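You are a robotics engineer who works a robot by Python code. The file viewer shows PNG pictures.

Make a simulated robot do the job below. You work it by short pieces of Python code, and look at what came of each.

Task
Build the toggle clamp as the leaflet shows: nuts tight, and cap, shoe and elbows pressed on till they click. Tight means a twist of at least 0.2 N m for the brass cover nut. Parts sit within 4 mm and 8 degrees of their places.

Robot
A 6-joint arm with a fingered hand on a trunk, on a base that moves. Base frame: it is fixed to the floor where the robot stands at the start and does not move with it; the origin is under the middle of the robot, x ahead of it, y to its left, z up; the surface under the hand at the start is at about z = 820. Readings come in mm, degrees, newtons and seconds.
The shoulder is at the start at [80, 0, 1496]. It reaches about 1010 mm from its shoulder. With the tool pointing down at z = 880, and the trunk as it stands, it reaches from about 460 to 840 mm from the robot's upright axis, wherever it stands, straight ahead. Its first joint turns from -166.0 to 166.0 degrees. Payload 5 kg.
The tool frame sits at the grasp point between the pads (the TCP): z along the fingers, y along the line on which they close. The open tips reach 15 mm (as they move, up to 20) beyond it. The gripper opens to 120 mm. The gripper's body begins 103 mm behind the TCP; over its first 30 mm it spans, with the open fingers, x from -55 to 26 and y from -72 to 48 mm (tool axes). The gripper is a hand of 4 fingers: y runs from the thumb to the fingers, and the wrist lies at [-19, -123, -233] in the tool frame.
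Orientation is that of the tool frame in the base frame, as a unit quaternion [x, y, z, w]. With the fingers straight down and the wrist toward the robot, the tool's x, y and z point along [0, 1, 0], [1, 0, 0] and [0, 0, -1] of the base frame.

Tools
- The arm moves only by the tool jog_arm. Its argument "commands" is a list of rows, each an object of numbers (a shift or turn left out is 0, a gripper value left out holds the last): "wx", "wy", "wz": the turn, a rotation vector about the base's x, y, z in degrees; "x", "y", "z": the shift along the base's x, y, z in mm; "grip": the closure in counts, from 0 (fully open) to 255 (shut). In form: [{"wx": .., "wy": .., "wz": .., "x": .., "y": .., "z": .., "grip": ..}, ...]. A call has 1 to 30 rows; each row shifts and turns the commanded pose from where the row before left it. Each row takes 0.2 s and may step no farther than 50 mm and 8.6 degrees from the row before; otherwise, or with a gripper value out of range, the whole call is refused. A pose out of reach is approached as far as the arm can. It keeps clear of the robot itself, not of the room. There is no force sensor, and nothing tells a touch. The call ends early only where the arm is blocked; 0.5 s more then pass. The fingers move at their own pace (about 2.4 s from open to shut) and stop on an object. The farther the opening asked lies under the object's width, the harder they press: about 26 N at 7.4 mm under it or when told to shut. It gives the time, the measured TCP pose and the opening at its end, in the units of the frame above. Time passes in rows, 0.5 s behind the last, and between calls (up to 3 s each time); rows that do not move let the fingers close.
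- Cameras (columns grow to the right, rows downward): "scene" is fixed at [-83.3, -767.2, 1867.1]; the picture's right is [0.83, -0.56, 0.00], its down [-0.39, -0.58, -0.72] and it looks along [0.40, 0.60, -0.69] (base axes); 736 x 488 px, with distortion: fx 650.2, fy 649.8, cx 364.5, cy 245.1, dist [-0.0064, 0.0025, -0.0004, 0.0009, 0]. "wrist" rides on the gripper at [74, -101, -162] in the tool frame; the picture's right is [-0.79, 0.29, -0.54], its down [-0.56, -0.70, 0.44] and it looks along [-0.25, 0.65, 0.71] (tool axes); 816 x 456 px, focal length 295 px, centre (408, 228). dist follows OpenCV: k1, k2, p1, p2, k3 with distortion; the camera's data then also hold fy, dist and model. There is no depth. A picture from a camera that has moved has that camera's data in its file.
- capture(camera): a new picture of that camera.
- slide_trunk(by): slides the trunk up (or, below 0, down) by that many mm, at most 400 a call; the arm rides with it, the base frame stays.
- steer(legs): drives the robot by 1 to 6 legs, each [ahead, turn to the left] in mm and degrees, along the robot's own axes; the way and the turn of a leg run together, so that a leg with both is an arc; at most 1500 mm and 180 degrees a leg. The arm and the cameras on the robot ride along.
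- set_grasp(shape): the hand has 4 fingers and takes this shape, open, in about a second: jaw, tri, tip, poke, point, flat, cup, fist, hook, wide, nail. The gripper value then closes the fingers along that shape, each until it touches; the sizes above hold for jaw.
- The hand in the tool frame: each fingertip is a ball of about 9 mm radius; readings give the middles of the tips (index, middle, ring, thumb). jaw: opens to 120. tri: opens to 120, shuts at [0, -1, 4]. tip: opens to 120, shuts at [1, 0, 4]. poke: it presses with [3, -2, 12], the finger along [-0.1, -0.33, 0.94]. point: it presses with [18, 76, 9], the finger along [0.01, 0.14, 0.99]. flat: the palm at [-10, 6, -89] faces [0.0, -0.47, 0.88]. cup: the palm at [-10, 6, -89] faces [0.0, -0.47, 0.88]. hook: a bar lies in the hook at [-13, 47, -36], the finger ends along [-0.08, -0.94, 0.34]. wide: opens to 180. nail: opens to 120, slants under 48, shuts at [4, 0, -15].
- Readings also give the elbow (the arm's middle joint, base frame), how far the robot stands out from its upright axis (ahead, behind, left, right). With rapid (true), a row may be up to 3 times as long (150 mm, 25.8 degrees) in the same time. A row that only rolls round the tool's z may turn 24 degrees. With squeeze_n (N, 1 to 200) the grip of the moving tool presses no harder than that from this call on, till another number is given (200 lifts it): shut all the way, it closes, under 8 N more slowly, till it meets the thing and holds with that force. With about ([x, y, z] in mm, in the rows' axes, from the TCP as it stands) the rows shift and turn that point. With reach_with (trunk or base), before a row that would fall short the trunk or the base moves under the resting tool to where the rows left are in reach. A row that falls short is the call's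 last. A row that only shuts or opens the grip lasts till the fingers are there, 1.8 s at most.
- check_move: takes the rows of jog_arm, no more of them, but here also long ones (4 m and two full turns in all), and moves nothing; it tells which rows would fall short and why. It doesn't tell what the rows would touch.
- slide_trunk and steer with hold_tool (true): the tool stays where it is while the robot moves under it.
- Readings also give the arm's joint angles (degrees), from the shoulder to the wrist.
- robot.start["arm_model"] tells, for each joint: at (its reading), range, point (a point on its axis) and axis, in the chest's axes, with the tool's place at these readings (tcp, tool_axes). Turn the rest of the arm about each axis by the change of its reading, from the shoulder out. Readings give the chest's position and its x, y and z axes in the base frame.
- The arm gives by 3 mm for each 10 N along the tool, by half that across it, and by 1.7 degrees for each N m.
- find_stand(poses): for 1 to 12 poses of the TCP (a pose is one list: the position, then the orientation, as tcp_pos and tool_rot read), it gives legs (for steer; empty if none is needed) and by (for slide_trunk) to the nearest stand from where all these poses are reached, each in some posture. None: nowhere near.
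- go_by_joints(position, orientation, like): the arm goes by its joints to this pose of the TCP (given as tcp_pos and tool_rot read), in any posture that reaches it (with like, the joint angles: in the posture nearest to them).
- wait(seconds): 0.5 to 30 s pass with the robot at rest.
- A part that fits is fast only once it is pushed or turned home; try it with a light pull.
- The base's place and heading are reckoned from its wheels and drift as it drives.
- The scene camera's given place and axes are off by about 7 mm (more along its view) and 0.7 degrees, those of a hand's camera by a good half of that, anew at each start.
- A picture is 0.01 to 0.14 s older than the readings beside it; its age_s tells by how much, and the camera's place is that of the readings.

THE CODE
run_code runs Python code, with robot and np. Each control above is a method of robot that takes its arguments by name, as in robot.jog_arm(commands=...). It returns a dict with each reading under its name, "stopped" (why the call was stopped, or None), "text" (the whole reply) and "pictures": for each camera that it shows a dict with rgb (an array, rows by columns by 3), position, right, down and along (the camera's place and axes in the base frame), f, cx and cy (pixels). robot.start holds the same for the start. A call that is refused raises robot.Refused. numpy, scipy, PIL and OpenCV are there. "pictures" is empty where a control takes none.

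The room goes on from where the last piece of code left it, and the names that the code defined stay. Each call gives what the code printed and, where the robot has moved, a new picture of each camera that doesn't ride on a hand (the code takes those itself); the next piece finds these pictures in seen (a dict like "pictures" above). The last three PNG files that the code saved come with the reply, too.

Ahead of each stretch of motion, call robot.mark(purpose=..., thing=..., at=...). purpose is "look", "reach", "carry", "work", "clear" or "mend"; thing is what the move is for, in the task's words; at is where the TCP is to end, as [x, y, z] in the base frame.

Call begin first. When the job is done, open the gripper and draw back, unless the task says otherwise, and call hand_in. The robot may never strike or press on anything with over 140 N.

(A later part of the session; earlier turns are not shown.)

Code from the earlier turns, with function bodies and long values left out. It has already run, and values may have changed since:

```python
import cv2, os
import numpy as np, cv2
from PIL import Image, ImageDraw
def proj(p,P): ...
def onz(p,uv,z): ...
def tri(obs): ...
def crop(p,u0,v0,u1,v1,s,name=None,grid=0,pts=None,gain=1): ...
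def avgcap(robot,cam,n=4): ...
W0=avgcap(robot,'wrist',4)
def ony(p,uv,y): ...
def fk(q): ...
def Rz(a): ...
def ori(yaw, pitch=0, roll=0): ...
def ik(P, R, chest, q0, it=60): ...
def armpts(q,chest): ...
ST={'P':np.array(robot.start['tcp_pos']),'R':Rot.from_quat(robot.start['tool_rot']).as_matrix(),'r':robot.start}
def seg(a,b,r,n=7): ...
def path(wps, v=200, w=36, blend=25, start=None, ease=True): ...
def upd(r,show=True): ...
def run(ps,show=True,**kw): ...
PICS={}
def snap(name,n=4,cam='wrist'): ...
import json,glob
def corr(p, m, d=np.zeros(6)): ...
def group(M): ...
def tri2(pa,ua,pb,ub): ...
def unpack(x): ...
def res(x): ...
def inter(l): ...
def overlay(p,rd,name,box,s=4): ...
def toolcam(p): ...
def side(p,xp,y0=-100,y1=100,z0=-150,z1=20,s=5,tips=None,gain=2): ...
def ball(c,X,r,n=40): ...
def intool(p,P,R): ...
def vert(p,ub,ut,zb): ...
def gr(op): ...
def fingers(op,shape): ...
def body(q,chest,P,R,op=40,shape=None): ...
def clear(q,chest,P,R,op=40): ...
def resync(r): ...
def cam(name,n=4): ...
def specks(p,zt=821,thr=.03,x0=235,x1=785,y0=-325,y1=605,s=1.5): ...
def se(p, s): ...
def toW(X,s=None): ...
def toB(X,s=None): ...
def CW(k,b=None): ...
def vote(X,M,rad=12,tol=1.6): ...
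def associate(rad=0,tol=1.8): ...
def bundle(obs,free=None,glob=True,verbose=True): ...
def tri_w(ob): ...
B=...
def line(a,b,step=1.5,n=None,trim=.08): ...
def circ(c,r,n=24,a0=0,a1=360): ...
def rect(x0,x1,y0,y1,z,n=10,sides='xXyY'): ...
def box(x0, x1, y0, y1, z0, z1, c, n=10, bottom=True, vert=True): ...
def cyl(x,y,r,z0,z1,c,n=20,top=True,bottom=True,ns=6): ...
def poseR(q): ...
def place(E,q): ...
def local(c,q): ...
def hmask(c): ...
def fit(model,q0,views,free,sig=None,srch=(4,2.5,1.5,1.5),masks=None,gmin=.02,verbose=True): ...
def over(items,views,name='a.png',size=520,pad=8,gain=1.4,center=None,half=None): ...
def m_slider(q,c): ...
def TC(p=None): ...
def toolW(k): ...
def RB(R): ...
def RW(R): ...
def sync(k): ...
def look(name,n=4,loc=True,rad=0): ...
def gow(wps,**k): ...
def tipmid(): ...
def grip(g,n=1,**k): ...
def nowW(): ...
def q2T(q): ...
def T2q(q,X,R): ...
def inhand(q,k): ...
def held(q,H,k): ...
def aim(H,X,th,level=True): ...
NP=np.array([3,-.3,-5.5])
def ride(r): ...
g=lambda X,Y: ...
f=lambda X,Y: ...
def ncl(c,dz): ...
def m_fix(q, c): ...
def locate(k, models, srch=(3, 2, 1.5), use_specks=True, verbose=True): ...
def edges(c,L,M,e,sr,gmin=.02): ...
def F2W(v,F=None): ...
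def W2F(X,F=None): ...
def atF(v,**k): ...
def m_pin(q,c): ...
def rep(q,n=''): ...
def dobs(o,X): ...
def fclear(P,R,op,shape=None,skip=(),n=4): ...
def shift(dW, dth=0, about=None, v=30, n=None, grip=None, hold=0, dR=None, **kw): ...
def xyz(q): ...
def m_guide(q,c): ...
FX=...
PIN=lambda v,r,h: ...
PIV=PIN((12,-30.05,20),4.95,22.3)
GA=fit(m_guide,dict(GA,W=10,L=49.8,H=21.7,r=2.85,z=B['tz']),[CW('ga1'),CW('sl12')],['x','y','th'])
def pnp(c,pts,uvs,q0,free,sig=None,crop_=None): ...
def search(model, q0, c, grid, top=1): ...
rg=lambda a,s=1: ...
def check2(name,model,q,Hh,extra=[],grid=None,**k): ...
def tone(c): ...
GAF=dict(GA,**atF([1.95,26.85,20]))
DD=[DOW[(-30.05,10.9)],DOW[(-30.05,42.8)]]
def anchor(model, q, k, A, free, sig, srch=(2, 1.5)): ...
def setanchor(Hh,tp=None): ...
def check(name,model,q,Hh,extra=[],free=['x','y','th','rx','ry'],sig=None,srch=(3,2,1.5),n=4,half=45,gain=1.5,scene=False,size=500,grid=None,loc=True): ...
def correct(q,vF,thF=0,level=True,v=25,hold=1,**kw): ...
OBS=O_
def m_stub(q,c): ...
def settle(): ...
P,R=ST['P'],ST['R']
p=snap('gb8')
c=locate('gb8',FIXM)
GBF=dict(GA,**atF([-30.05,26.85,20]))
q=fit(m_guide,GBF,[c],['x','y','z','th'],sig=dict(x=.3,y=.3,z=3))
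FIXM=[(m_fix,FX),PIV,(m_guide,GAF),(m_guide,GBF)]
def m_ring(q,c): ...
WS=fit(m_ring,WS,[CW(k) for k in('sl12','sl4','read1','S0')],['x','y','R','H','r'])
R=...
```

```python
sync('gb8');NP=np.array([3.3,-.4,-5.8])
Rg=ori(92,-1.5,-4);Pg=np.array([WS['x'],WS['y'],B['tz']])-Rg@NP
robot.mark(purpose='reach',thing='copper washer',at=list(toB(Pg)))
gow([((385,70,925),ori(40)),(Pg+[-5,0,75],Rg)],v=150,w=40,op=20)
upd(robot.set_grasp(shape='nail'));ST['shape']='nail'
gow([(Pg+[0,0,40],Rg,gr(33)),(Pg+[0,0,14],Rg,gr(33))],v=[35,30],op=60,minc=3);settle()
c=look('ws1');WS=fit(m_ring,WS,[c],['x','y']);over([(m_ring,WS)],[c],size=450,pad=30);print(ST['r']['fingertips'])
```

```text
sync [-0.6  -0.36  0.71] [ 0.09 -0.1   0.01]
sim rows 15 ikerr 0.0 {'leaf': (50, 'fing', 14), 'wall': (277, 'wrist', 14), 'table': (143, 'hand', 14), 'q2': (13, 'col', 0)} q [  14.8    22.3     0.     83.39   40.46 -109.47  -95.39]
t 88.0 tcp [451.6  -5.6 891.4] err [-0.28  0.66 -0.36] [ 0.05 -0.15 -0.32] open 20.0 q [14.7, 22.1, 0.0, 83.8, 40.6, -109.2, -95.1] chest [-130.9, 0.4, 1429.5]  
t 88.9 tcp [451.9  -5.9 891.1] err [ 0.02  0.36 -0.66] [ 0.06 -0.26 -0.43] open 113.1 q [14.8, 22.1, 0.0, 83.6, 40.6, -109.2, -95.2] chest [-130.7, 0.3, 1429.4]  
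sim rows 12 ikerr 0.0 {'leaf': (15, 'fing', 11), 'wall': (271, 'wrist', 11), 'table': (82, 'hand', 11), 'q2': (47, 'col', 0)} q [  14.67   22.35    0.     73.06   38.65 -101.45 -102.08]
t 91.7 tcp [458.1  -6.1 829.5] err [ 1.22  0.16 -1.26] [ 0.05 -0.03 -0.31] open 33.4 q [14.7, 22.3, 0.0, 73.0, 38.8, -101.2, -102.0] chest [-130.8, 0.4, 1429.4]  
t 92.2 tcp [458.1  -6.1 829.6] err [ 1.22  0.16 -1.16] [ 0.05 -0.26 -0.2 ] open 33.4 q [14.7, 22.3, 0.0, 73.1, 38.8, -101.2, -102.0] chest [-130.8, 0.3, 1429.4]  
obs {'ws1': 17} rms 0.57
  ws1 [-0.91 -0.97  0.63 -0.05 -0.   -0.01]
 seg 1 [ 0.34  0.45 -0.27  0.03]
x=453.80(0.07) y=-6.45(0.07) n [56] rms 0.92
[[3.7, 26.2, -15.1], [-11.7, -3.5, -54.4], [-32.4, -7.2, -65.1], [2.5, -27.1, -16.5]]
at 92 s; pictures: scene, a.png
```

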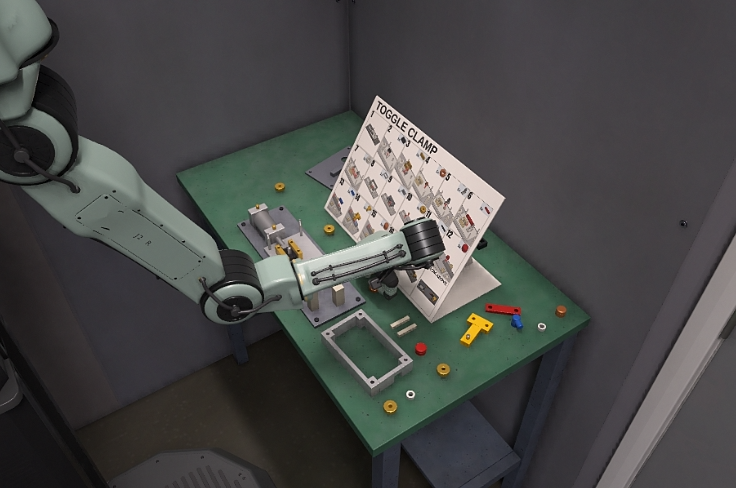

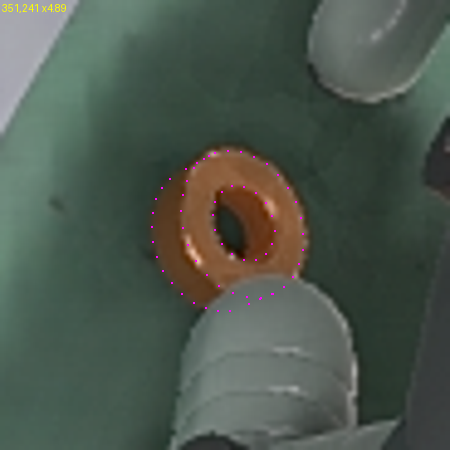

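```python
WS=fit(m_ring,WS,[c],['x','y','R','H','r'])
sync('ws1');Pg=np.array([WS['x'],WS['y'],B['tz']-1.2])-Rg@NP
gow([(Pg,Rg)],v=35,op=33,minc=3);grip(255,squeeze_n=6)
c=look('ws2');q=fit(m_ring,search(m_ring,WS,c,dict(x=rg(3),y=rg(3))),[c],['x','y']);H=inhand(q,'ws2');print(H[0]);setanchor(H,(3.3,-.4,-13))
robot.mark(purpose='carry',thing='copper washer',at=list(toB(F2W([12,-30,15]))))
shift([0,0,16],v=35)
q=check('ws3',m_ring,q,H,free=['x','y','rx','ry'],loc=False,half=35);print(ST['r']['fingertips'])
```

```text
x=454.30(0.11) y=-6.08(0.12) R=11.06(0.07) H=6.90(0.20) r=5.41(0.09) n [53] rms 0.70
sync [ 1.43 -0.29  0.54] [ 0.05 -0.15 -0.21]
sim rows 4 ikerr 0.0 {'leaf': (7, 'fing', 3), 'wall': (270, 'wrist', 1), 'table': (67, 'hand', 3), 'q2': (47, 'col', 0)} q [  14.6    22.56    0.     70.18   38.35  -99.32 -103.72]
t 93.5 tcp [456.2  -5.2 815. ] err [-1.39  0.69 -0.56] [ 0.03 -0.15  0.14] open 33.4 q [14.6, 22.4, 0.0, 70.3, 38.5, -99.4, -103.9] chest [-130.7, 0.2, 1429.4]  
t 94.8 tcp [456.2  -5.1 815. ] err [-1.39  0.79 -0.56] [ 0.03 -0.15  0.14] open 16.1 q [14.6, 22.4, 0.0, 70.4, 38.5, -99.4, -103.9] chest [-130.6, 0.3, 1429.4]  
tips [4.9, 14.7, -15.3] [3.3, -20.5, -17.0]
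obs {'ws2': 20} rms 0.58
  ws2 [-0.2  -0.29 -0.61 -0.04 -0.01  0.06]
 seg 1 [ 0.33  0.45 -0.28  0.02]
x=454.24(0.06) y=-6.36(0.09) n [38] rms 0.74
[ 2.57 -1.35 -7.19]
anchor (array([-1.17,  0.74,  5.76]), np.float64(-13.0))
t 95.9 tcp [456.6  -5.  830.2] err [-0.99  0.89 -1.36] [ 0.03 -0.15  0.14] open 13.8 q [14.6, 22.3, 0.0, 73.1, 38.8, -101.4, -102.3] chest [-130.8, 0.3, 1429.4]  
held F [ 100.58 -139.75   14.87] th 0.6 rx -0.1 ry -0.1
x=454.51(0.14) y=-6.02(0.16) rx=-1.56(1.31) ry=2.97(0.99) n [37] rms 1.12
seen F [  99.77 -140.91   14.73] th 0.6 rx 0.7 ry 2.0
inhand [ 3.45 -2.47 -7.15]
[[5.0, 13.9, -14.3], [-11.2, -4.3, -69.3], [-32.4, -5.9, -76.4], [3.3, -20.5, -17.0]]
at 96 s; pictures: scene, a.png
```

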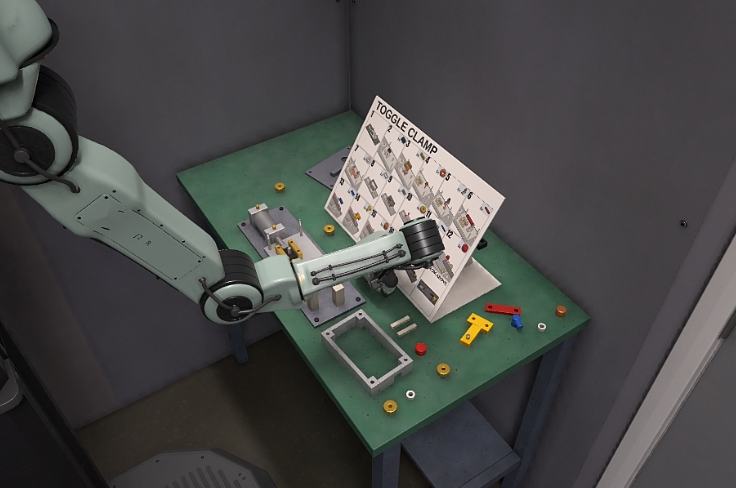

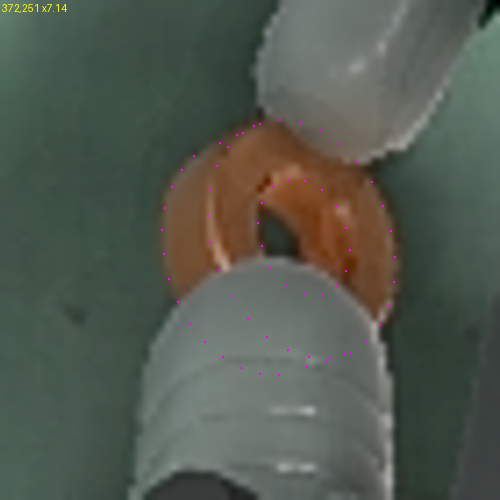

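```python
sync('ws3');P0,R0_=nowW();H=ST['H']
def aimyaw(Hh,X,yaw):
    # level the part, with the hand's yaw given
    R=Hh[1].T;y0=np.degrees(np.arctan2(R[1,1],R[0,1]));R=Rz(yaw-y0)@R;return np.asarray(X)-R@Hh[0],R
for yaw in(62,66,70):
    P,R=aimyaw(H,F2W([12,-30.05,21]),yaw);print(yaw,fclear(P,R,18,skip=('piv','sub'),n=2),fclear(P,R,28,skip=('piv','sub'),n=2))
P,R=aimyaw(H,F2W([12,-30.05,46.5]),66)
gow([(P0+[-4,0,62],R0_),(P+[8,-10,32],R),(P+[0,0,20],R),(P,R)],v=[110,150,80,50],op=18);settle()
q=check('ws4',m_ring,q,H,[PIV],free=['x','y','rx','ry'],half=40,size=600)
```

```text
sync [ 0.55  2.   -1.26] [ 0.01 -0.14  0.17]
62 [(-1.1, 'thb0', 'stud-1-1'), (8.7, 'idx2', 'guideA')] [(-2.3, 'thb0', 'stud-1-1'), (9.3, 'idx2', 'guideA')]
66 [(0.9, 'thb0', 'stud-1-1'), (6.8, 'idx2', 'guideA')] [(0.1, 'thb0', 'stud-1-1'), (7.2, 'idx2', 'guideA')]
70 [(3.4, 'thb0', 'stud-1-1'), (4.6, 'idx2', 'guideA')] [(2.9, 'thb0', 'stud-1-1'), (5.1, 'idx2', 'guideA')]
sim rows 12 ikerr 0.0 {'leaf': (18, 'fing', 0), 'wall': (270, 'wrist', 0), 'table': (89, 'hand', 0), 'q2': (24, 'col', 10)} q [  1.03  -0.77   0.   109.5   32.02 -87.31 -64.39]
t 98.7 tcp [370.9 105.9 862.6] err [-1.85  0.04  0.43] [-0.01  0.38 -0.09] open 13.8 q [1.1, -0.7, 0.0, 109.6, 32.1, -87.7, -64.1] chest [-130.9, 0.4, 1429.4]  
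t 99.2 tcp [371.  105.8 862.7] err [-1.75 -0.06  0.53] [-0.01  0.38 -0.09] open 13.8 q [1.1, -0.7, 0.0, 109.7, 32.1, -87.7, -64.1] chest [-130.8, 0.4, 1429.4]  
locate ws4 [-1.92  1.03 -1.13 -0.04  0.03 -0.13] n 599 35 rms 0.58
held F [ 11.15 -31.3   47.51] th -25.7 rx -0.0 ry 0.2
x=367.10(0.11) y=104.34(0.15) rx=-2.10(1.19) ry=-0.69(0.97) n [36] rms 0.76
seen F [ 10.84 -31.37  47.53] th -25.7 rx -2.2 ry -0.3
inhand [ 3.7  -2.66 -7.2 ]
at 99 s; pictures: scene, a.png
```

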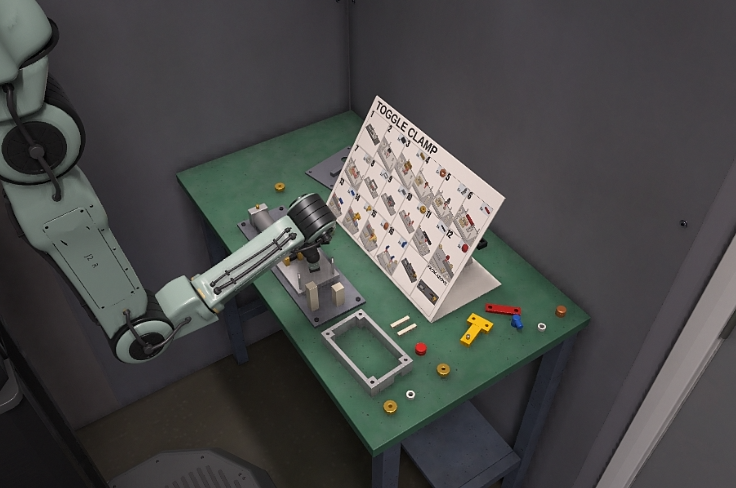

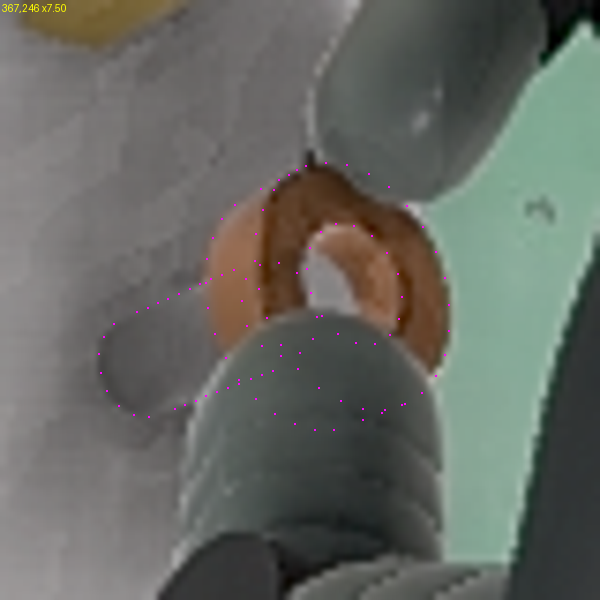

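```python
def corr_round(q,vF,dyaw=0,**k): return correct(q,vF,thF=q['th']-FX['th']+dyaw,level=False,hold=0,**k)
corr_round(q,[12,-30.05,43.8],4);settle()
q=check('ws5',m_ring,q,ST['H'],[PIV],free=['x','y','rx','ry'],half=40,size=450)
```

```text
t 99.8 tcp [371.8 106.3 859.7] err [-1.97 -1.29  1.26] [-0.05  0.17 -0.02] open 13.8 q [1.4, 0.3, 0.0, 107.9, 33.5, -89.3, -68.1] chest [-130.5, 0.4, 1429.4]  
t 100.3 tcp [372.  106.4 859.7] err [-1.77 -1.19  1.26] [-0.04  0.17 -0.13] open 13.8 q [1.4, 0.4, 0.0, 107.8, 33.5, -89.3, -68.0] chest [-130.7, 0.4, 1429.4]  
locate ws5 [-0.89  0.26 -0.02  0.06  0.2  -0.  ] n 602 33 rms 0.56
held F [ 12.08 -30.55  43.71] th -21.7 rx -2.2 ry -0.3
x=368.30(0.11) y=105.13(0.15) rx=-1.68(1.14) ry=0.14(0.93) n [34] rms 0.73
seen F [ 12.1  -30.56  43.7 ] th -21.7 rx -1.3 ry 0.4
inhand [ 3.67 -2.66 -7.18]
at 100 s; pictures: scene, a.png
```

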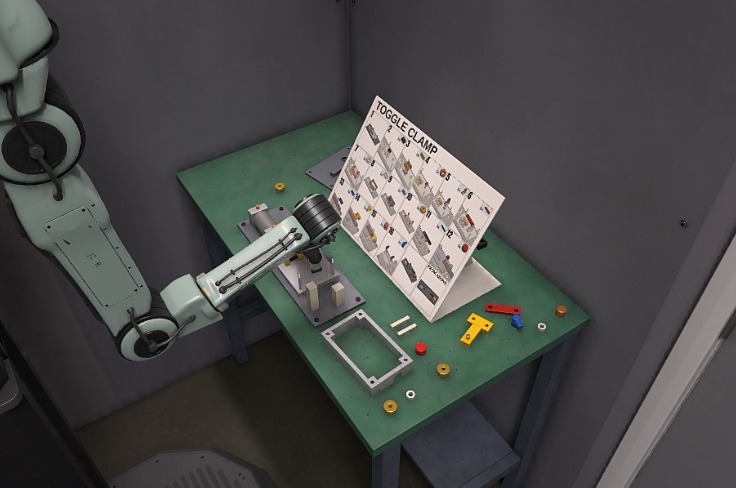

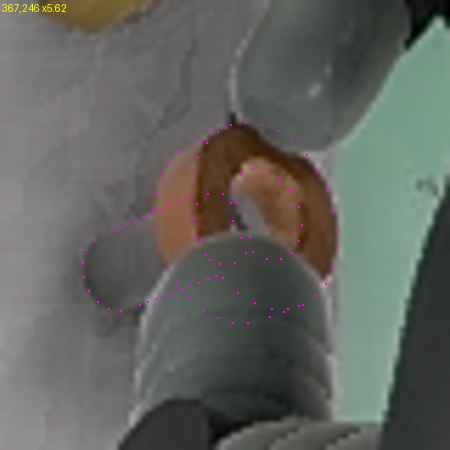

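```python
def zerr(): return ST['Pm'][2]-ST['P'][2]
e0=zerr();shift([-.1,.5,-.8],n=1,show=False);shift([0,0,-6],v=15)
q=check('ws6',m_ring,q,ST['H'],[PIV],free=['x','y','rx','ry'],half=40,size=450)
if zerr()-e0<1.3 and abs(q['rx'])<8 and abs(q['ry'])<8:
    shift([0,0,22.5-W2F(xyz(q))[2]],v=25);q=check('ws7',m_ring,q,ST['H'],[PIV],free=['x','y','rx','ry'],half=40,size=450)
```

```text
t 101.8 tcp [372.4 108.6 852.1] err [-1.27  0.51  0.46] [-0.03  0.28 -0.02] open 13.4 q [1.3, 0.1, 0.0, 107.0, 33.5, -88.3, -68.6] chest [-130.8, 0.4, 1429.4]  
locate ws6 [-0.53  0.88 -0.47  0.06  0.15 -0.06] n 589 30 rms 0.54
held F [ 11.14 -29.92  36.97] th -21.7 rx -1.3 ry 0.4
x=367.53(0.12) y=105.50(0.15) rx=-0.84(1.15) ry=-0.27(1.05) n [37] rms 0.82
seen F [ 11.32 -30.13  36.97] th -21.7 rx 0.2 ry 0.8
inhand [ 3.43 -2.79 -7.16]
t 102.7 tcp [371.6 107.6 836.9] err [-2.07 -0.49 -0.27] [-0.03  0.28 -0.02] open 13.5 q [1.3, -0.2, 0.0, 104.7, 33.6, -86.3, -69.9] chest [-130.7, 0.4, 1429.4]  
locate ws7 [-0.87  0.11 -1.03  0.06  0.06 -0.18] n 545 27 rms 0.57
held F [ 11.67 -29.99  22.28] th -21.7 rx 0.2 ry 0.9
x=367.64(0.14) y=105.83(0.17) rx=-1.00(1.17) ry=3.42(0.91) n [38] rms 0.90
seen F [ 11.42 -29.89  22.25] th -21.7 rx -1.3 ry 3.5
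inhand [ 3.71 -2.78 -7.16]
at 103 s; pictures: scene, a.png
```

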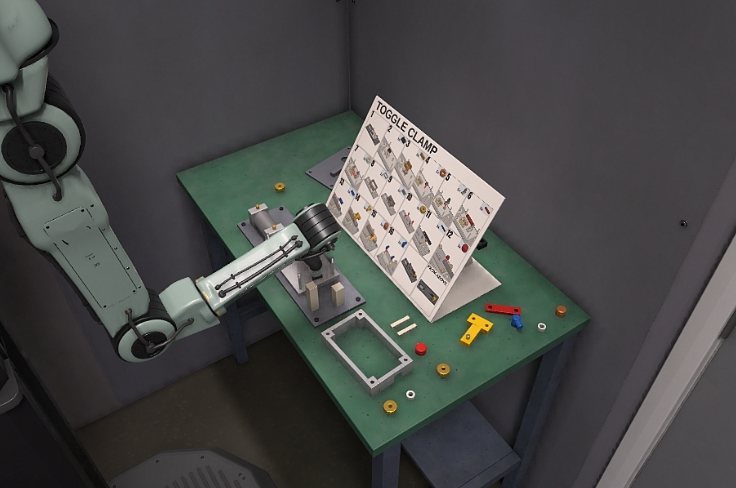

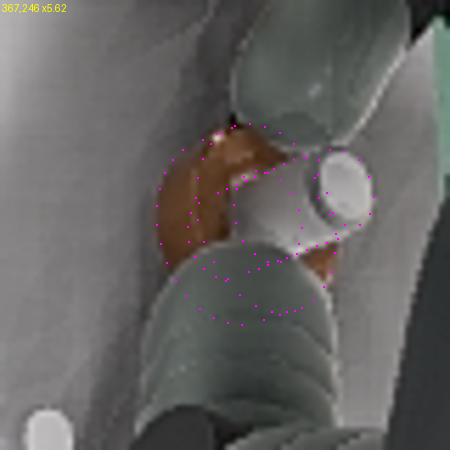

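```python
robot.mark(purpose='clear',thing='copper washer',at=list(ST['P']+[0,0,70]))
P,R=ST['P'],ST['R']
run([(P+[0,0,-1.5],R,None),(P+[0,0,-1.5],R,gr(27)),(P+[0,0,-1.5],R,gr(27)),(P+[0,0,-1],R,gr(27))]+path([(P+[0,0,30],R),(P+[8,0,78],R)],v=[90,130],start=(P+[0,0,-1],R)))
p=snap('ws8');p['seg']=1;c=locate('ws8',FIXM)
WSF=dict(WS,**atF([12,-30.05,20]));q=fit(m_ring,WSF,[c],['x','y','z'],sig=dict(x=.3,y=.3,z=3));rep(q);over([(m_ring,q)],[c],size=400,pad=30)
ims=[]
for k in('behind','sl1','sl4','gb1','sl5','W0'):
    c=CW(k);u=proj(c,[738,150,840]);ims.append(crop(c,u[0]-26,u[1]-26,u[0]+26,u[1]+26,10,gain=1.3,grid=10))
M=Image.new('RGB',(1560,1040))
for i,im in enumerate(ims):M.paste(im,((i%3)*520,(i//3)*520))
M.save('b.png')
```

```text
t 105.8 tcp [380.4 108.4 916.2] err [-1.27  0.31  1.03] [-0.05  0.17 -0.02] open 27.3 q [1.2, 3.6, 0.0, 114.0, 33.7, -96.9, -62.7] chest [-130.7, 0.4, 1429.4]  
locate ws8 [-0.05 -0.37 -1.   -0.    0.09 -0.05] n 672 0 rms 0.59
x=368.06(0.23) y=106.07(0.15) z=843.23(0.50) n [64] rms 0.78
 F [ 11.84 -29.65  21.12] th 0.0 rx 0.0 ry 0.0
at 106 s; pictures: scene, a.png, b.png
```

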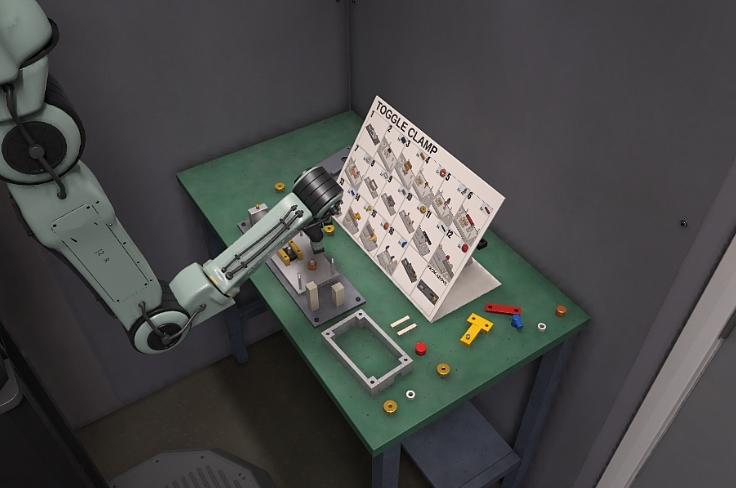

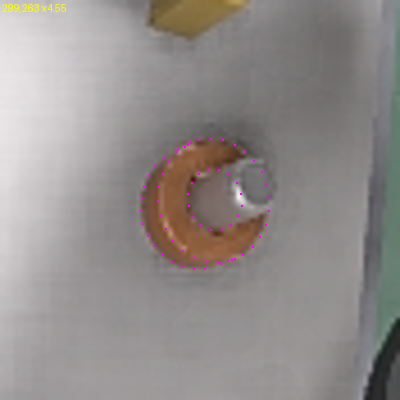

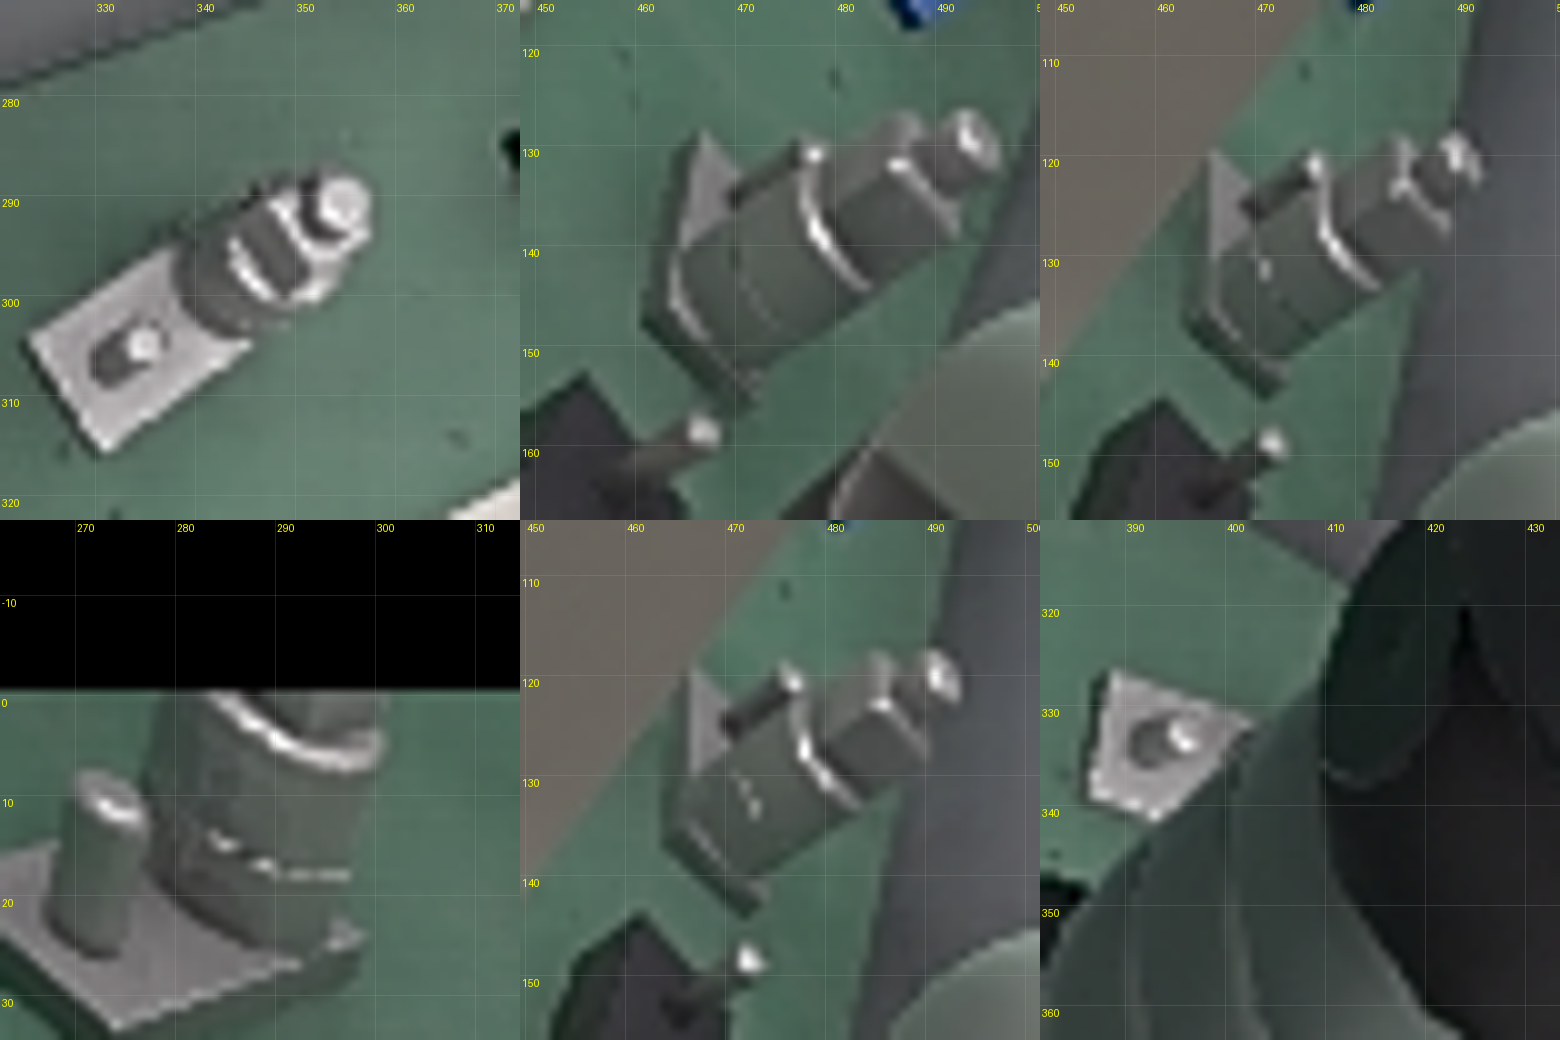

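```python
OBS['washer']=('c',12,-30,11,27.5)
def m_crank(q,c):
    o=[box(-q['b'],q['L'],-q['W']/2,q['W']/2,0,q['T'],c,n=10),cyl(0,0,q['R'],q['T'],q['h1'],c,n=20,top=False,ns=8)]
    a=np.degrees(np.arctan2(c[1],c[0]));o.append(circ((0,0,q['h1']),q['R'],14,a-100,a+100))
    o.append(box(-q['s'],q['s'],-q['s'],q['s'],q['h1'],q['h2'],c,n=5));o.append(cyl(0,0,q['r'],q['h2'],q['h3'],c,n=12,ns=3))
    o.append(cyl(q['e'],0,q['pr'],q['T'],q['ph'],c,n=12,ns=5));return np.concatenate(o)
CK=dict(x=739,y=141,z=B['tz'],th=102,b=11,L=36,W=22,T=6,R=11,h1=30,s=8,h2=42,r=5,h3=52,e=26,pr=4,ph=22)
VC=[CW(k) for k in('behind','sl1','sl4','gb1','W0')]
print(tri([(VC[0],(354.7,291)),(VC[1],(493.6,129.3))])[0],tri([(VC[0],(335,305)),(VC[3],(273.5,10.3)),(VC[4],(396,333.3))])[0])
CK=fit(m_crank,CK,VC,['x','y','th'],srch=(3,2));CK=fit(m_crank,CK,VC,[k for k in CK if k not in('z','rx','ry')],srch=(2.5,2,1.5,1.2),sig={k:2 for k in CK})
over([(m_crank,CK)],VC[:4]+[VC[4]],size=400,pad=4)
def m_arm(q,c): return np.r_[box(-q['b'],q['L'],-q['W']/2,q['W']/2,0,q['T'],c,n=16),rect(-q['s'],q['s'],-q['s'],q['s'],q['T'],5),cyl(q['p1'],0,q['pr'],q['T'],q['ph'],c,n=10,ns=5),cyl(q['p1']+q['pd'],0,q['pr'],q['T'],q['ph'],c,n=10,ns=5)]
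AR=dict(x=726,y=-36,z=B['tz'],th=88,b=12,L=120,W=24,T=12,s=8.3,p1=72,pd=30,pr=2.6,ph=28)
VA=[CW(k) for k in('behind','sl1','sl4','sl5')]
print([tri([(VA[0],a),(VA[1],b)])[0] for a,b in[((387.1,283.3),(466.8,158.7))]])
AR=search(m_arm,AR,VA[0],dict(x=rg(4),y=rg(5),th=rg(2)));AR=fit(m_arm,AR,VA,[k for k in AR if k not in('z','rx','ry')],srch=(3,2,1.5,1.2),sig={k:3 for k in AR});over([(m_arm,AR)],VA[:3],'b.png',size=500,pad=4)
```

```text
[738.54 150.33 871.74] [733.35 176.15 843.05]
Traceback (most recent call last):
  File "code88", line 11, in <module>
    CK=fit(m_crank,CK,VC,['x','y','th'],srch=(3,2));CK=fit(m_crank,CK,VC,[k for k in CK if k not in('z','rx','ry')],srch=(2.5,2,1.5,1.2),sig={k:2 for k in CK})
KeyError: 'fingertips'
at 106 s; pictures: none, as the robot has not moved
```

```python
W0['read']={k:v for k,v in robot.start.items() if k not in('pictures','text','arm_model')}
VC=[CW(k) for k in('behind','sl1','sl4','gb1','W0')];CK.update(x=738.5,y=150.3,th=101.3,h3=50,h2=41)
CK=fit(m_crank,CK,VC,['x','y','th'],srch=(3,2));CK=fit(m_crank,CK,VC,[k for k in CK if k not in('z','rx','ry')],srch=(2.5,2,1.5,1.2),sig={k:2 for k in CK})
over([(m_crank,CK)],VC[:4],size=400,pad=4)
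def m_arm(q,c): return np.r_[box(-q['b'],q['L'],-q['W']/2,q['W']/2,0,q['T'],c,n=16),rect(-q['s'],q['s'],-q['s'],q['s'],q['T'],5),cyl(q['p1'],0,q['pr'],q['T'],q['ph'],c,n=10,ns=5),cyl(q['p1']+q['pd'],0,q['pr'],q['T'],q['ph'],c,n=10,ns=5)]
AR=dict(x=726,y=-36,z=B['tz'],th=88,b=12,L=120,W=24,T=12,s=8.3,p1=72,pd=30,pr=2.6,ph=28)
VA=[CW(k) for k in('behind','sl1','sl4','sl5')]
print([tri([(VA[0],a),(VA[1],b)])[0] for a,b in[((387.1,283.3),(466.8,158.7))]])
AR=search(m_arm,AR,VA[0],dict(x=rg(4),y=rg(5),th=rg(2)));AR=fit(m_arm,AR,VA,[k for k in AR if k not in('z','rx','ry')],srch=(3,2,1.5,1.2),sig={k:3 for k in AR});over([(m_arm,AR)],VA[:3],'b.png',size=500,pad=4)
```

```text
x=739.05(0.05) y=149.50(0.06) th=100.60(0.15) n [178, 151, 191, 128, 67] rms 1.11
th=100.45(0.14) x=739.02(0.05) y=150.04(0.08) b=10.89(0.18) L=35.02(0.12) W=21.84(0.11) T=5.47(0.06) R=10.54(0.07) h1=28.65(0.11) s=7.32(0.09) h2=42.37(0.11) r=4.31(0.10) h3=49.94(0.15) e=25.71(0.14) pr=3.75(0.06) ph=20.50(0.12) n [175, 146, 183, 129, 64] rms 0.82
[array([731.29,  75.23, 851.38])]
th=87.74(0.06) x=727.30(0.09) y=-29.25(0.22) b=13.80(0.24) L=119.25(0.25) W=23.87(0.14) T=13.53(0.07) s=7.95(0.13) p1=74.63(0.33) pd=29.78(0.32) pr=2.39(0.08) ph=28.65(0.24) n [178, 99, 77, 49] rms 0.59
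at 106 s; pictures: a.png, b.png
```

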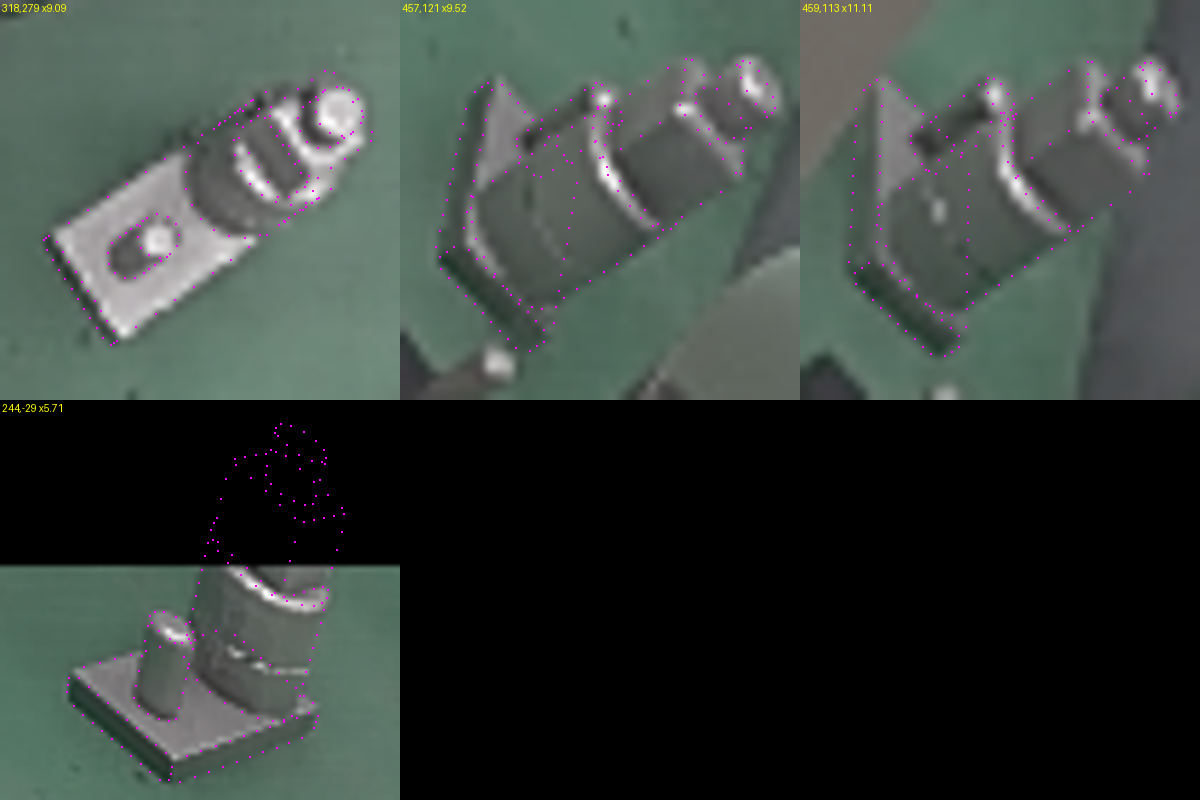

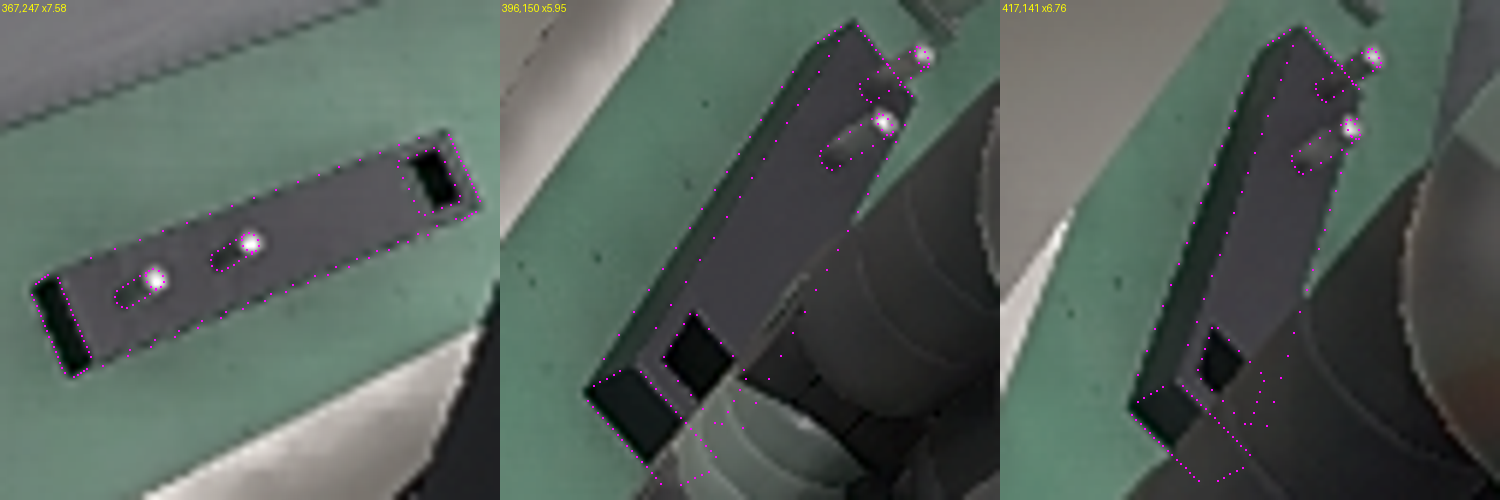

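```python
c1,c4,cb,cg=CW('sl1'),CW('sl4'),CW('behind'),CW('gb1')
print('rib foot',onz(c1,(375,201),825),onz(c4,(658/1.6,306/1.6),825),'left rib',onz(cb,(341,344),825),onz(cg,(392/1.3,90/1.3),825))
yr=onz(c1,(375,201),825)[1];print('rib edge',ony(c1,(497,0),yr),ony(c4,(828/1.6,79/1.6),yr),'rib front',ony(c1,(215,34),yr))
yl=onz(cg,(392/1.3,90/1.3),825)[1];print('left rib edge',ony(cg,(460/1.3,0),yl))
print('base corner',onz(c1,(335,273),825),onz(cb,(284,365),825))
print('top corners',tri([(CW('read3'),(398,58)),(CW('S0'),(505.3,197.8)),(CW('sl12'),(965/1.6,275/1.6))][:2])[0],tri([(CW('sl12'),(879/1.6,9/1.6)),(CW('S0'),(376.6,94.8))])[0],tri([(CW('ga1'),(1218/1.6,269/1.6)),(CW('read3'),(398,58))])[0])
ye=-151.5;print('edge',[ony(c4,u,ye) for u in[(600,20),(600,26),(400,67),(400,72),(230,108)]])
crop(c4,380,0,780,110,4,'a.png',grid=20,gain=1.3)
s=corr(avgcap(robot,'scene',8),B['scene']);P,R=toolW('ws8')
fs=sorted(glob.glob('pics/*scene.png'));print(len(fs))
def nearest_scene(k):
    t=[f for f in glob.glob('pics/*wrist.json') if np.allclose(json.load(open(f))['position'],PICS[k]['position'])];n=max(int(os.path.basename(f).split('_')[0]) for f in t)
    f=min((f for f in fs if int(os.path.basename(f).split('_')[0])>n),key=lambda f:int(os.path.basename(f).split('_')[0]));return dict(s,rgb=np.array(Image.open(f).convert('RGB')))
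ims=[]
for k in('sl4','gb2','sl7'):
    p=nearest_scene(k);P,R=toolW(k);rd=PICS[k]['read'];ch=np.r_[rd['chest position'],0];qq=np.array(rd['joint angles']);a=armpts(qq,ch);u=proj(p,P+R@[20,-110,-190]);bx=np.array([int(u[0])-45,int(u[1])-45]);im=crop(p,*bx,*(bx+90),6,gain=1.6);d=ImageDraw.Draw(im)
    for X,r,col in[(P+R@TC()['position'],2,'red'),(P+R@[75,-108,-168],15,'cyan'),(a[5],42,'yellow'),(a[5]*.7+a[4]*.3,41,'yellow'),(P+R@[-19,-76,-170],40,'lime')]:
        uv=(proj(p,X)-bx+.5)*6;rr=r*p['f']/((X-p['position'])@p['along'])*6;d.ellipse([uv[0]-rr,uv[1]-rr,uv[0]+rr,uv[1]+rr],outline=col)
    ims.append(im)
M=Image.new('RGB',(1620,540))
for i,im in enumerate(ims):M.paste(im,(i*540,0))
M.save('b.png')
```

```text
rib foot [676.58 -66.08 825.  ] [675.41 -64.12 825.  ] left rib [675.9  183.44 825.  ] [676.06 187.08 825.  ]
rib edge [627.53 -66.08 989.7 ] [625.46 -66.08 998.81] rib front [502.15 -66.08 826.71]
left rib edge [651.37 187.08 918.3 ]
base corner [ 685.34 -148.77  825.  ] [687.51 268.43 825.  ]
top corners [ 644.97 -150.06 1086.78] [ 648.26  270.46 1086.42] [ 643.27 -149.41 1087.05]
edge [array([ 618.68, -151.5 , 1046.64]), array([ 620.91, -151.5 , 1045.7 ]), array([ 569.45, -151.5 ,  961.99]), array([ 571.26, -151.5 ,  959.95]), array([ 498.15, -151.5 ,  837.95])]
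176
at 106 s; pictures: a.png, b.png
```

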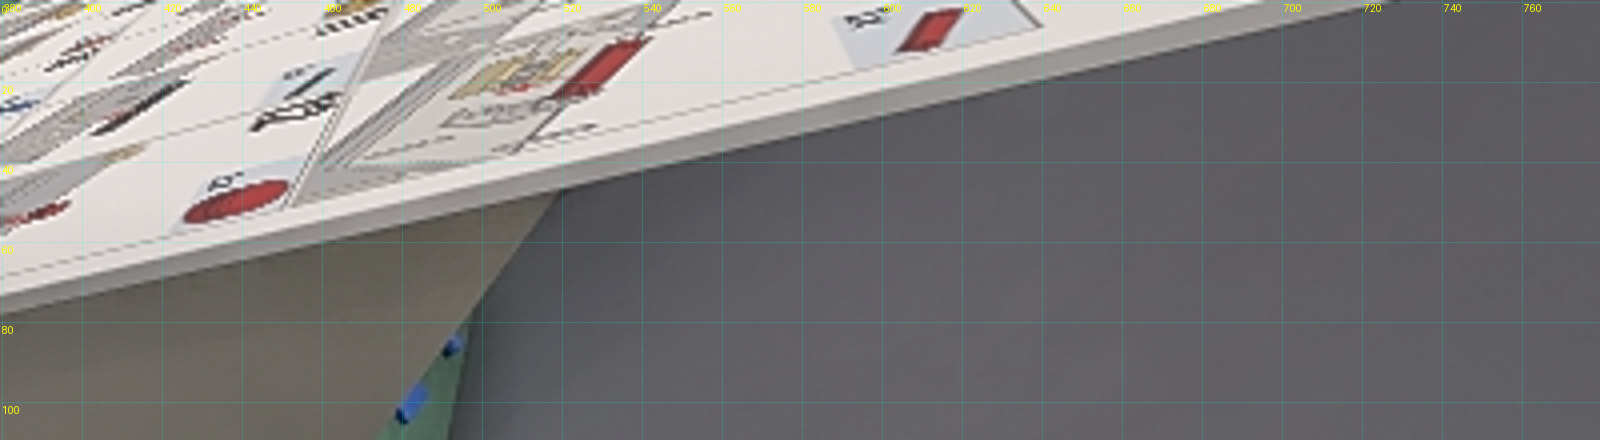

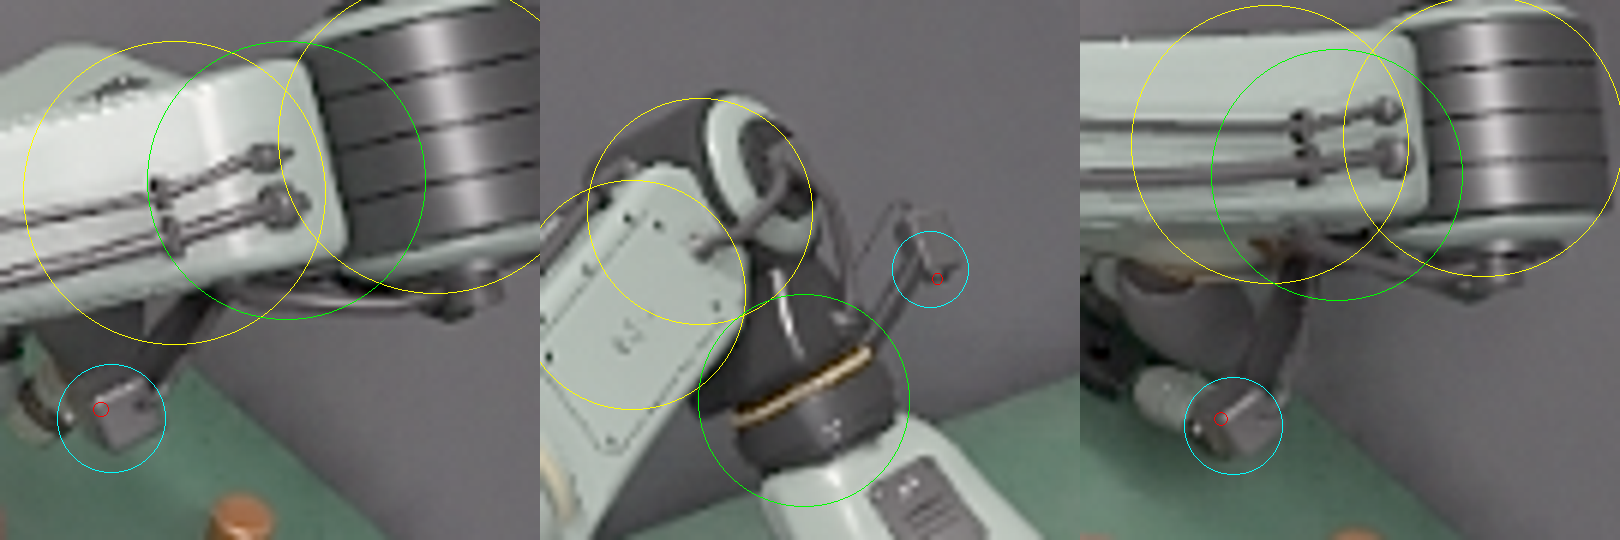

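```python
lib16=r'''
def _room(X): 
    X=np.asarray(X,float);return np.stack([X[...,0]-.011*(X[...,1]+150),X[...,1]+.011*(X[...,0]-640),X[...,2]],-1)
def _poly(p,V):
    V=np.array(V,float);d=np.full(len(p),1e9);ins=np.ones(len(p),bool)
    for a,b in zip(V,np.roll(V,-1,0)):
        e=b-a;t=np.clip((p-a)@e/(e@e),0,1);d=np.minimum(d,np.linalg.norm(p-a-t[:,None]*e,axis=1));ins&=(e[0]*(p[:,1]-a[1])-e[1]*(p[:,0]-a[0]))>=0
    return np.where(ins,-d,d)
def _prism(X,V,y0,y1):
    a=_poly(X[:,[0,2]],V);b=np.maximum(y0-X[:,1],X[:,1]-y1);return np.where((a>0)|(b>0),np.hypot(np.maximum(a,0),np.maximum(b,0)),np.maximum(a,b))
def dleafv(X):
    X=_room(X)
    return np.minimum.reduce([_prism(X,[(491,826),(494,823),(646.5,1085.5),(643.8,1087.2)],-150.5,270.5),_prism(X,[(495,823),(676,823),(616,1032)],-67,-62),_prism(X,[(495,823),(673,823),(616,1032)],182,188),_prism(X,[(493,820),(685,820),(685,825),(493,825)],-150.5,270.5)])
def body2(q,chest,P,R,op,shape=None,load=None):
    p,r,pts,axs=fk(q);C=Rz(chest[3]);c=np.asarray(chest[:3],float);a={k:C@v+c for k,v in pts.items()};ax={k:C@v for k,v in axs.items()}
    shape=shape or ST['shape'];T=lambda v:P+np.array(v,float)@R.T;o={}
    A=lambda L:np.array([np.r_[X,r_] for X,r_ in L])
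    o['upper']=A(seg(a[1],a[3],58))
    f=ax[4];u=ax[5];w=np.cross(f,u);L=[]
    for s in(-1,1):
        for t in(-1,1):L+=seg(a[4]+17*(s*u+t*w),a[5]-40*f+16*(s*u+t*w),12,30)
    o['fore']=A(L+seg(a[4],a[5],28,24)+seg(a[3],a[4],52,3))
    L=[(a[5]+s*25*u+26*(np.cos(t)*f+np.sin(t)*w),10) for s in(-1,0,1) for t in np.linspace(0,2*np.pi,14,endpoint=False)];o['wrist']=A(L+[(a[5]+s*34*u,12) for s in(-1,1)])
    palm=[]
    for x_ in(-36,-14,6): palm+=seg(T([x_,-55,-138]),T([x_,28,-92]),19,5)
    o['hand']=A(seg(a[5],T([-19,-76,-170]),38,4)+palm)
    o['cam']=A([(T([76,-112,-173]),16)]+seg(T([20,-85,-180]),T([70,-110,-178]),8,4))
    o['fing']=A([(T(v),r_) for v,r_ in fingers(op,shape)])
    load=ST.get('load') if load is None else load
    if load is not None and len(load):o['load']=np.c_[T(load[:,:3]),load[:,3]]
    return o
def clear(q,chest,P,R,op=40,seg_=None):
    Bd=body2(q,chest,P,R,op);s=B['seg'][ST['seg']] if seg_ is None else seg_;Rs=Rz(s[3]);c=np.array([400,100,0.]);o={}
    nm=np.concatenate([[k]*len(v) for k,v in Bd.items()]);S=np.concatenate(list(Bd.values()));X=(S[:,:3]-c)@Rs.T+c+s[:3];r=S[:,3]
    def mn(d): i=d.argmin();return (float(d[i]),str(nm[i]))
    o['leaf']=mn(dleafv(X)-r);o['wall']=mn(np.minimum(782+.012*X[:,1]-X[:,0],607-X[:,1])-r)
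    d=np.linalg.norm(np.c_[np.maximum(238-X[:,0],0),np.maximum(-325-X[:,1],0),np.maximum(X[:,2]-822,0)],axis=1)-r;d[(nm=='fing')|(nm=='load')]=999;o['table']=mn(d)
    o['q2']=(q[1]+17+8,'col');return o
def fmt(o): return ' '.join('%s %.0f(%s)'%(k,v[0],v[1]) for k,v in o.items() if k in('leaf','wall'))
'''
open('lib16.py','w').write(lib16);exec(lib16)
ST['shape']='tip';Z4=np.zeros(4);res=[]
qg=np.array([0,35,0,30,40,-65,-110.])
for yaw in(90,95,100):
  for pitch in(0,5,9):
    for roll in(-8,-10,-12,-15):
      R=ori(yaw,pitch,roll);P=np.array([739,150,858.5])-R@[2,0,4]
      Wp=P+R@[-19,-123,-233]
      for d_ in(738,):
        bx=Wp[0]-80-np.sqrt(d_**2-(1560-Wp[2])**2-Wp[1]**2);ch=np.array([bx,0,1560,0]);q_,e=ik(P,R,ch,qg);o=clear(q_,ch,P,R,28,Z4)
        res.append((min(o['leaf'][0],o['wall'][0]),yaw,pitch,roll,round(bx),q_.round(),fmt(o)))
for r_ in sorted(res,key=lambda r:-r[0])[:12]:print(r_[1:])
for yaw in(150,160,170,180):
  for ch in([-130,0,1560,0],[-180,0,1560,0]):
    ch=np.array(ch,float);q_=np.array([0,10,0,90,35,-90,-90.])
    for y_ in np.linspace(90,yaw,8):
        R=ori(y_,5,-10);P=F2W([12,-30,75])-R@[2,0,4];q_,e=ik(P,R,ch,q_)
    print(yaw,ch[0],q_,round(e,1),fmt(clear(q_,ch,P,R,20,Z4)),fclear(F2W([12,-30,63.5])-R@[2,0,4],R,22,'tip',skip=('piv',),n=1))
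ST['shape']='nail'
```

```text
(100, 5, -12, 69, array([  -4.,   37.,    0.,   33.,   36.,  -67., -114.]), 'leaf 10(fore) wall 10(fing)')
(100, 9, -12, 63, array([  -6.,   38.,    0.,   33.,   32.,  -66., -111.]), 'leaf 9(cam) wall 11(fing)')
(100, 9, -10, 71, array([  -6.,   38.,    0.,   33.,   31.,  -67., -109.]), 'leaf 12(cam) wall 7(hand)')
(95, 5, -10, 68, array([  -5.,   37.,    0.,   33.,   36.,  -66., -108.]), 'leaf 9(cam) wall 6(fing)')
(95, 5, -12, 60, array([  -5.,   37.,    0.,   33.,   36.,  -64., -110.]), 'leaf 6(cam) wall 8(fing)')
(100, 9, -15, 52, array([  -6.,   37.,    0.,   33.,   33.,  -63., -114.]), 'leaf 5(cam) wall 14(fing)')
(100, 5, -10, 77, array([  -5.,   37.,    0.,   33.,   36.,  -68., -112.]), 'leaf 14(fore) wall 5(hand)')
(95, 9, -8, 71, array([  -6.,   38.,    0.,   33.,   31.,  -66., -103.]), 'leaf 7(cam) wall 5(hand)')
(100, 5, -15, 59, array([  -4.,   37.,    0.,   33.,   37.,  -65., -116.]), 'leaf 5(fore) wall 13(fing)')
(95, 9, -10, 63, array([  -6.,   38.,    0.,   33.,   31.,  -65., -105.]), 'leaf 4(cam) wall 7(fing)')
(95, 5, -8, 76, array([  -5.,   37.,    0.,   33.,   35.,  -67., -107.]), 'leaf 12(cam) wall 4(hand)')
(100, 0, -12, 80, array([  -2.,   36.,    0.,   33.,   42.,  -69., -117.]), 'leaf 3(fore) wall 8(hand)')
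150 -130.0 [  -4.32   17.28    0.     72.68   26.33 -111.1  -144.43] 0.0 leaf 121(fing) wall 298(hand) [(12.6, 'thb1', 'stud+1-1')]
150 -180.0 [  -3.93   25.81    0.     59.48   25.48 -107.06 -146.97] 0.0 leaf 121(fing) wall 298(hand) [(12.6, 'thb1', 'stud+1-1')]
160 -130.0 [  -5.87   19.21    0.     69.82   22.91 -113.78 -153.17] 0.0 leaf 120(fing) wall 287(wrist) [(16.0, 'thb1', 'stud+1-1')]
160 -180.0 [  -5.34   28.07    0.     55.74   21.91 -109.15 -155.83] 0.0 leaf 120(fing) wall 288(hand) [(16.0, 'thb1', 'stud+1-1')]
170 -130.0 [  -7.56   20.84    0.     67.35   18.97 -115.   -162.05] 5.6 leaf 119(fing) wall 279(wrist) [(20.4, 'thb1', 'stud+1-1')]
170 -180.0 [  -6.9    30.03    0.     52.41   17.86 -110.73 -164.71] 0.0 leaf 119(fing) wall 280(hand) [(20.4, 'thb1', 'stud+1-1')]
180 -130.0 [  -9.35   22.13    0.     65.39   14.58 -115.   -171.07] 15.6 leaf 117(fing) wall 273(wrist) [(25.3, 'thb1', 'stud+1-1')]
180 -180.0 [  -8.55   31.6     0.     49.69   13.45 -111.86 -172.  ] 5.7 leaf 117(fing) wall 275(wrist) [(25.3, 'thb1', 'stud+1-1')]
at 106 s; pictures: none, as the robot has not moved
```

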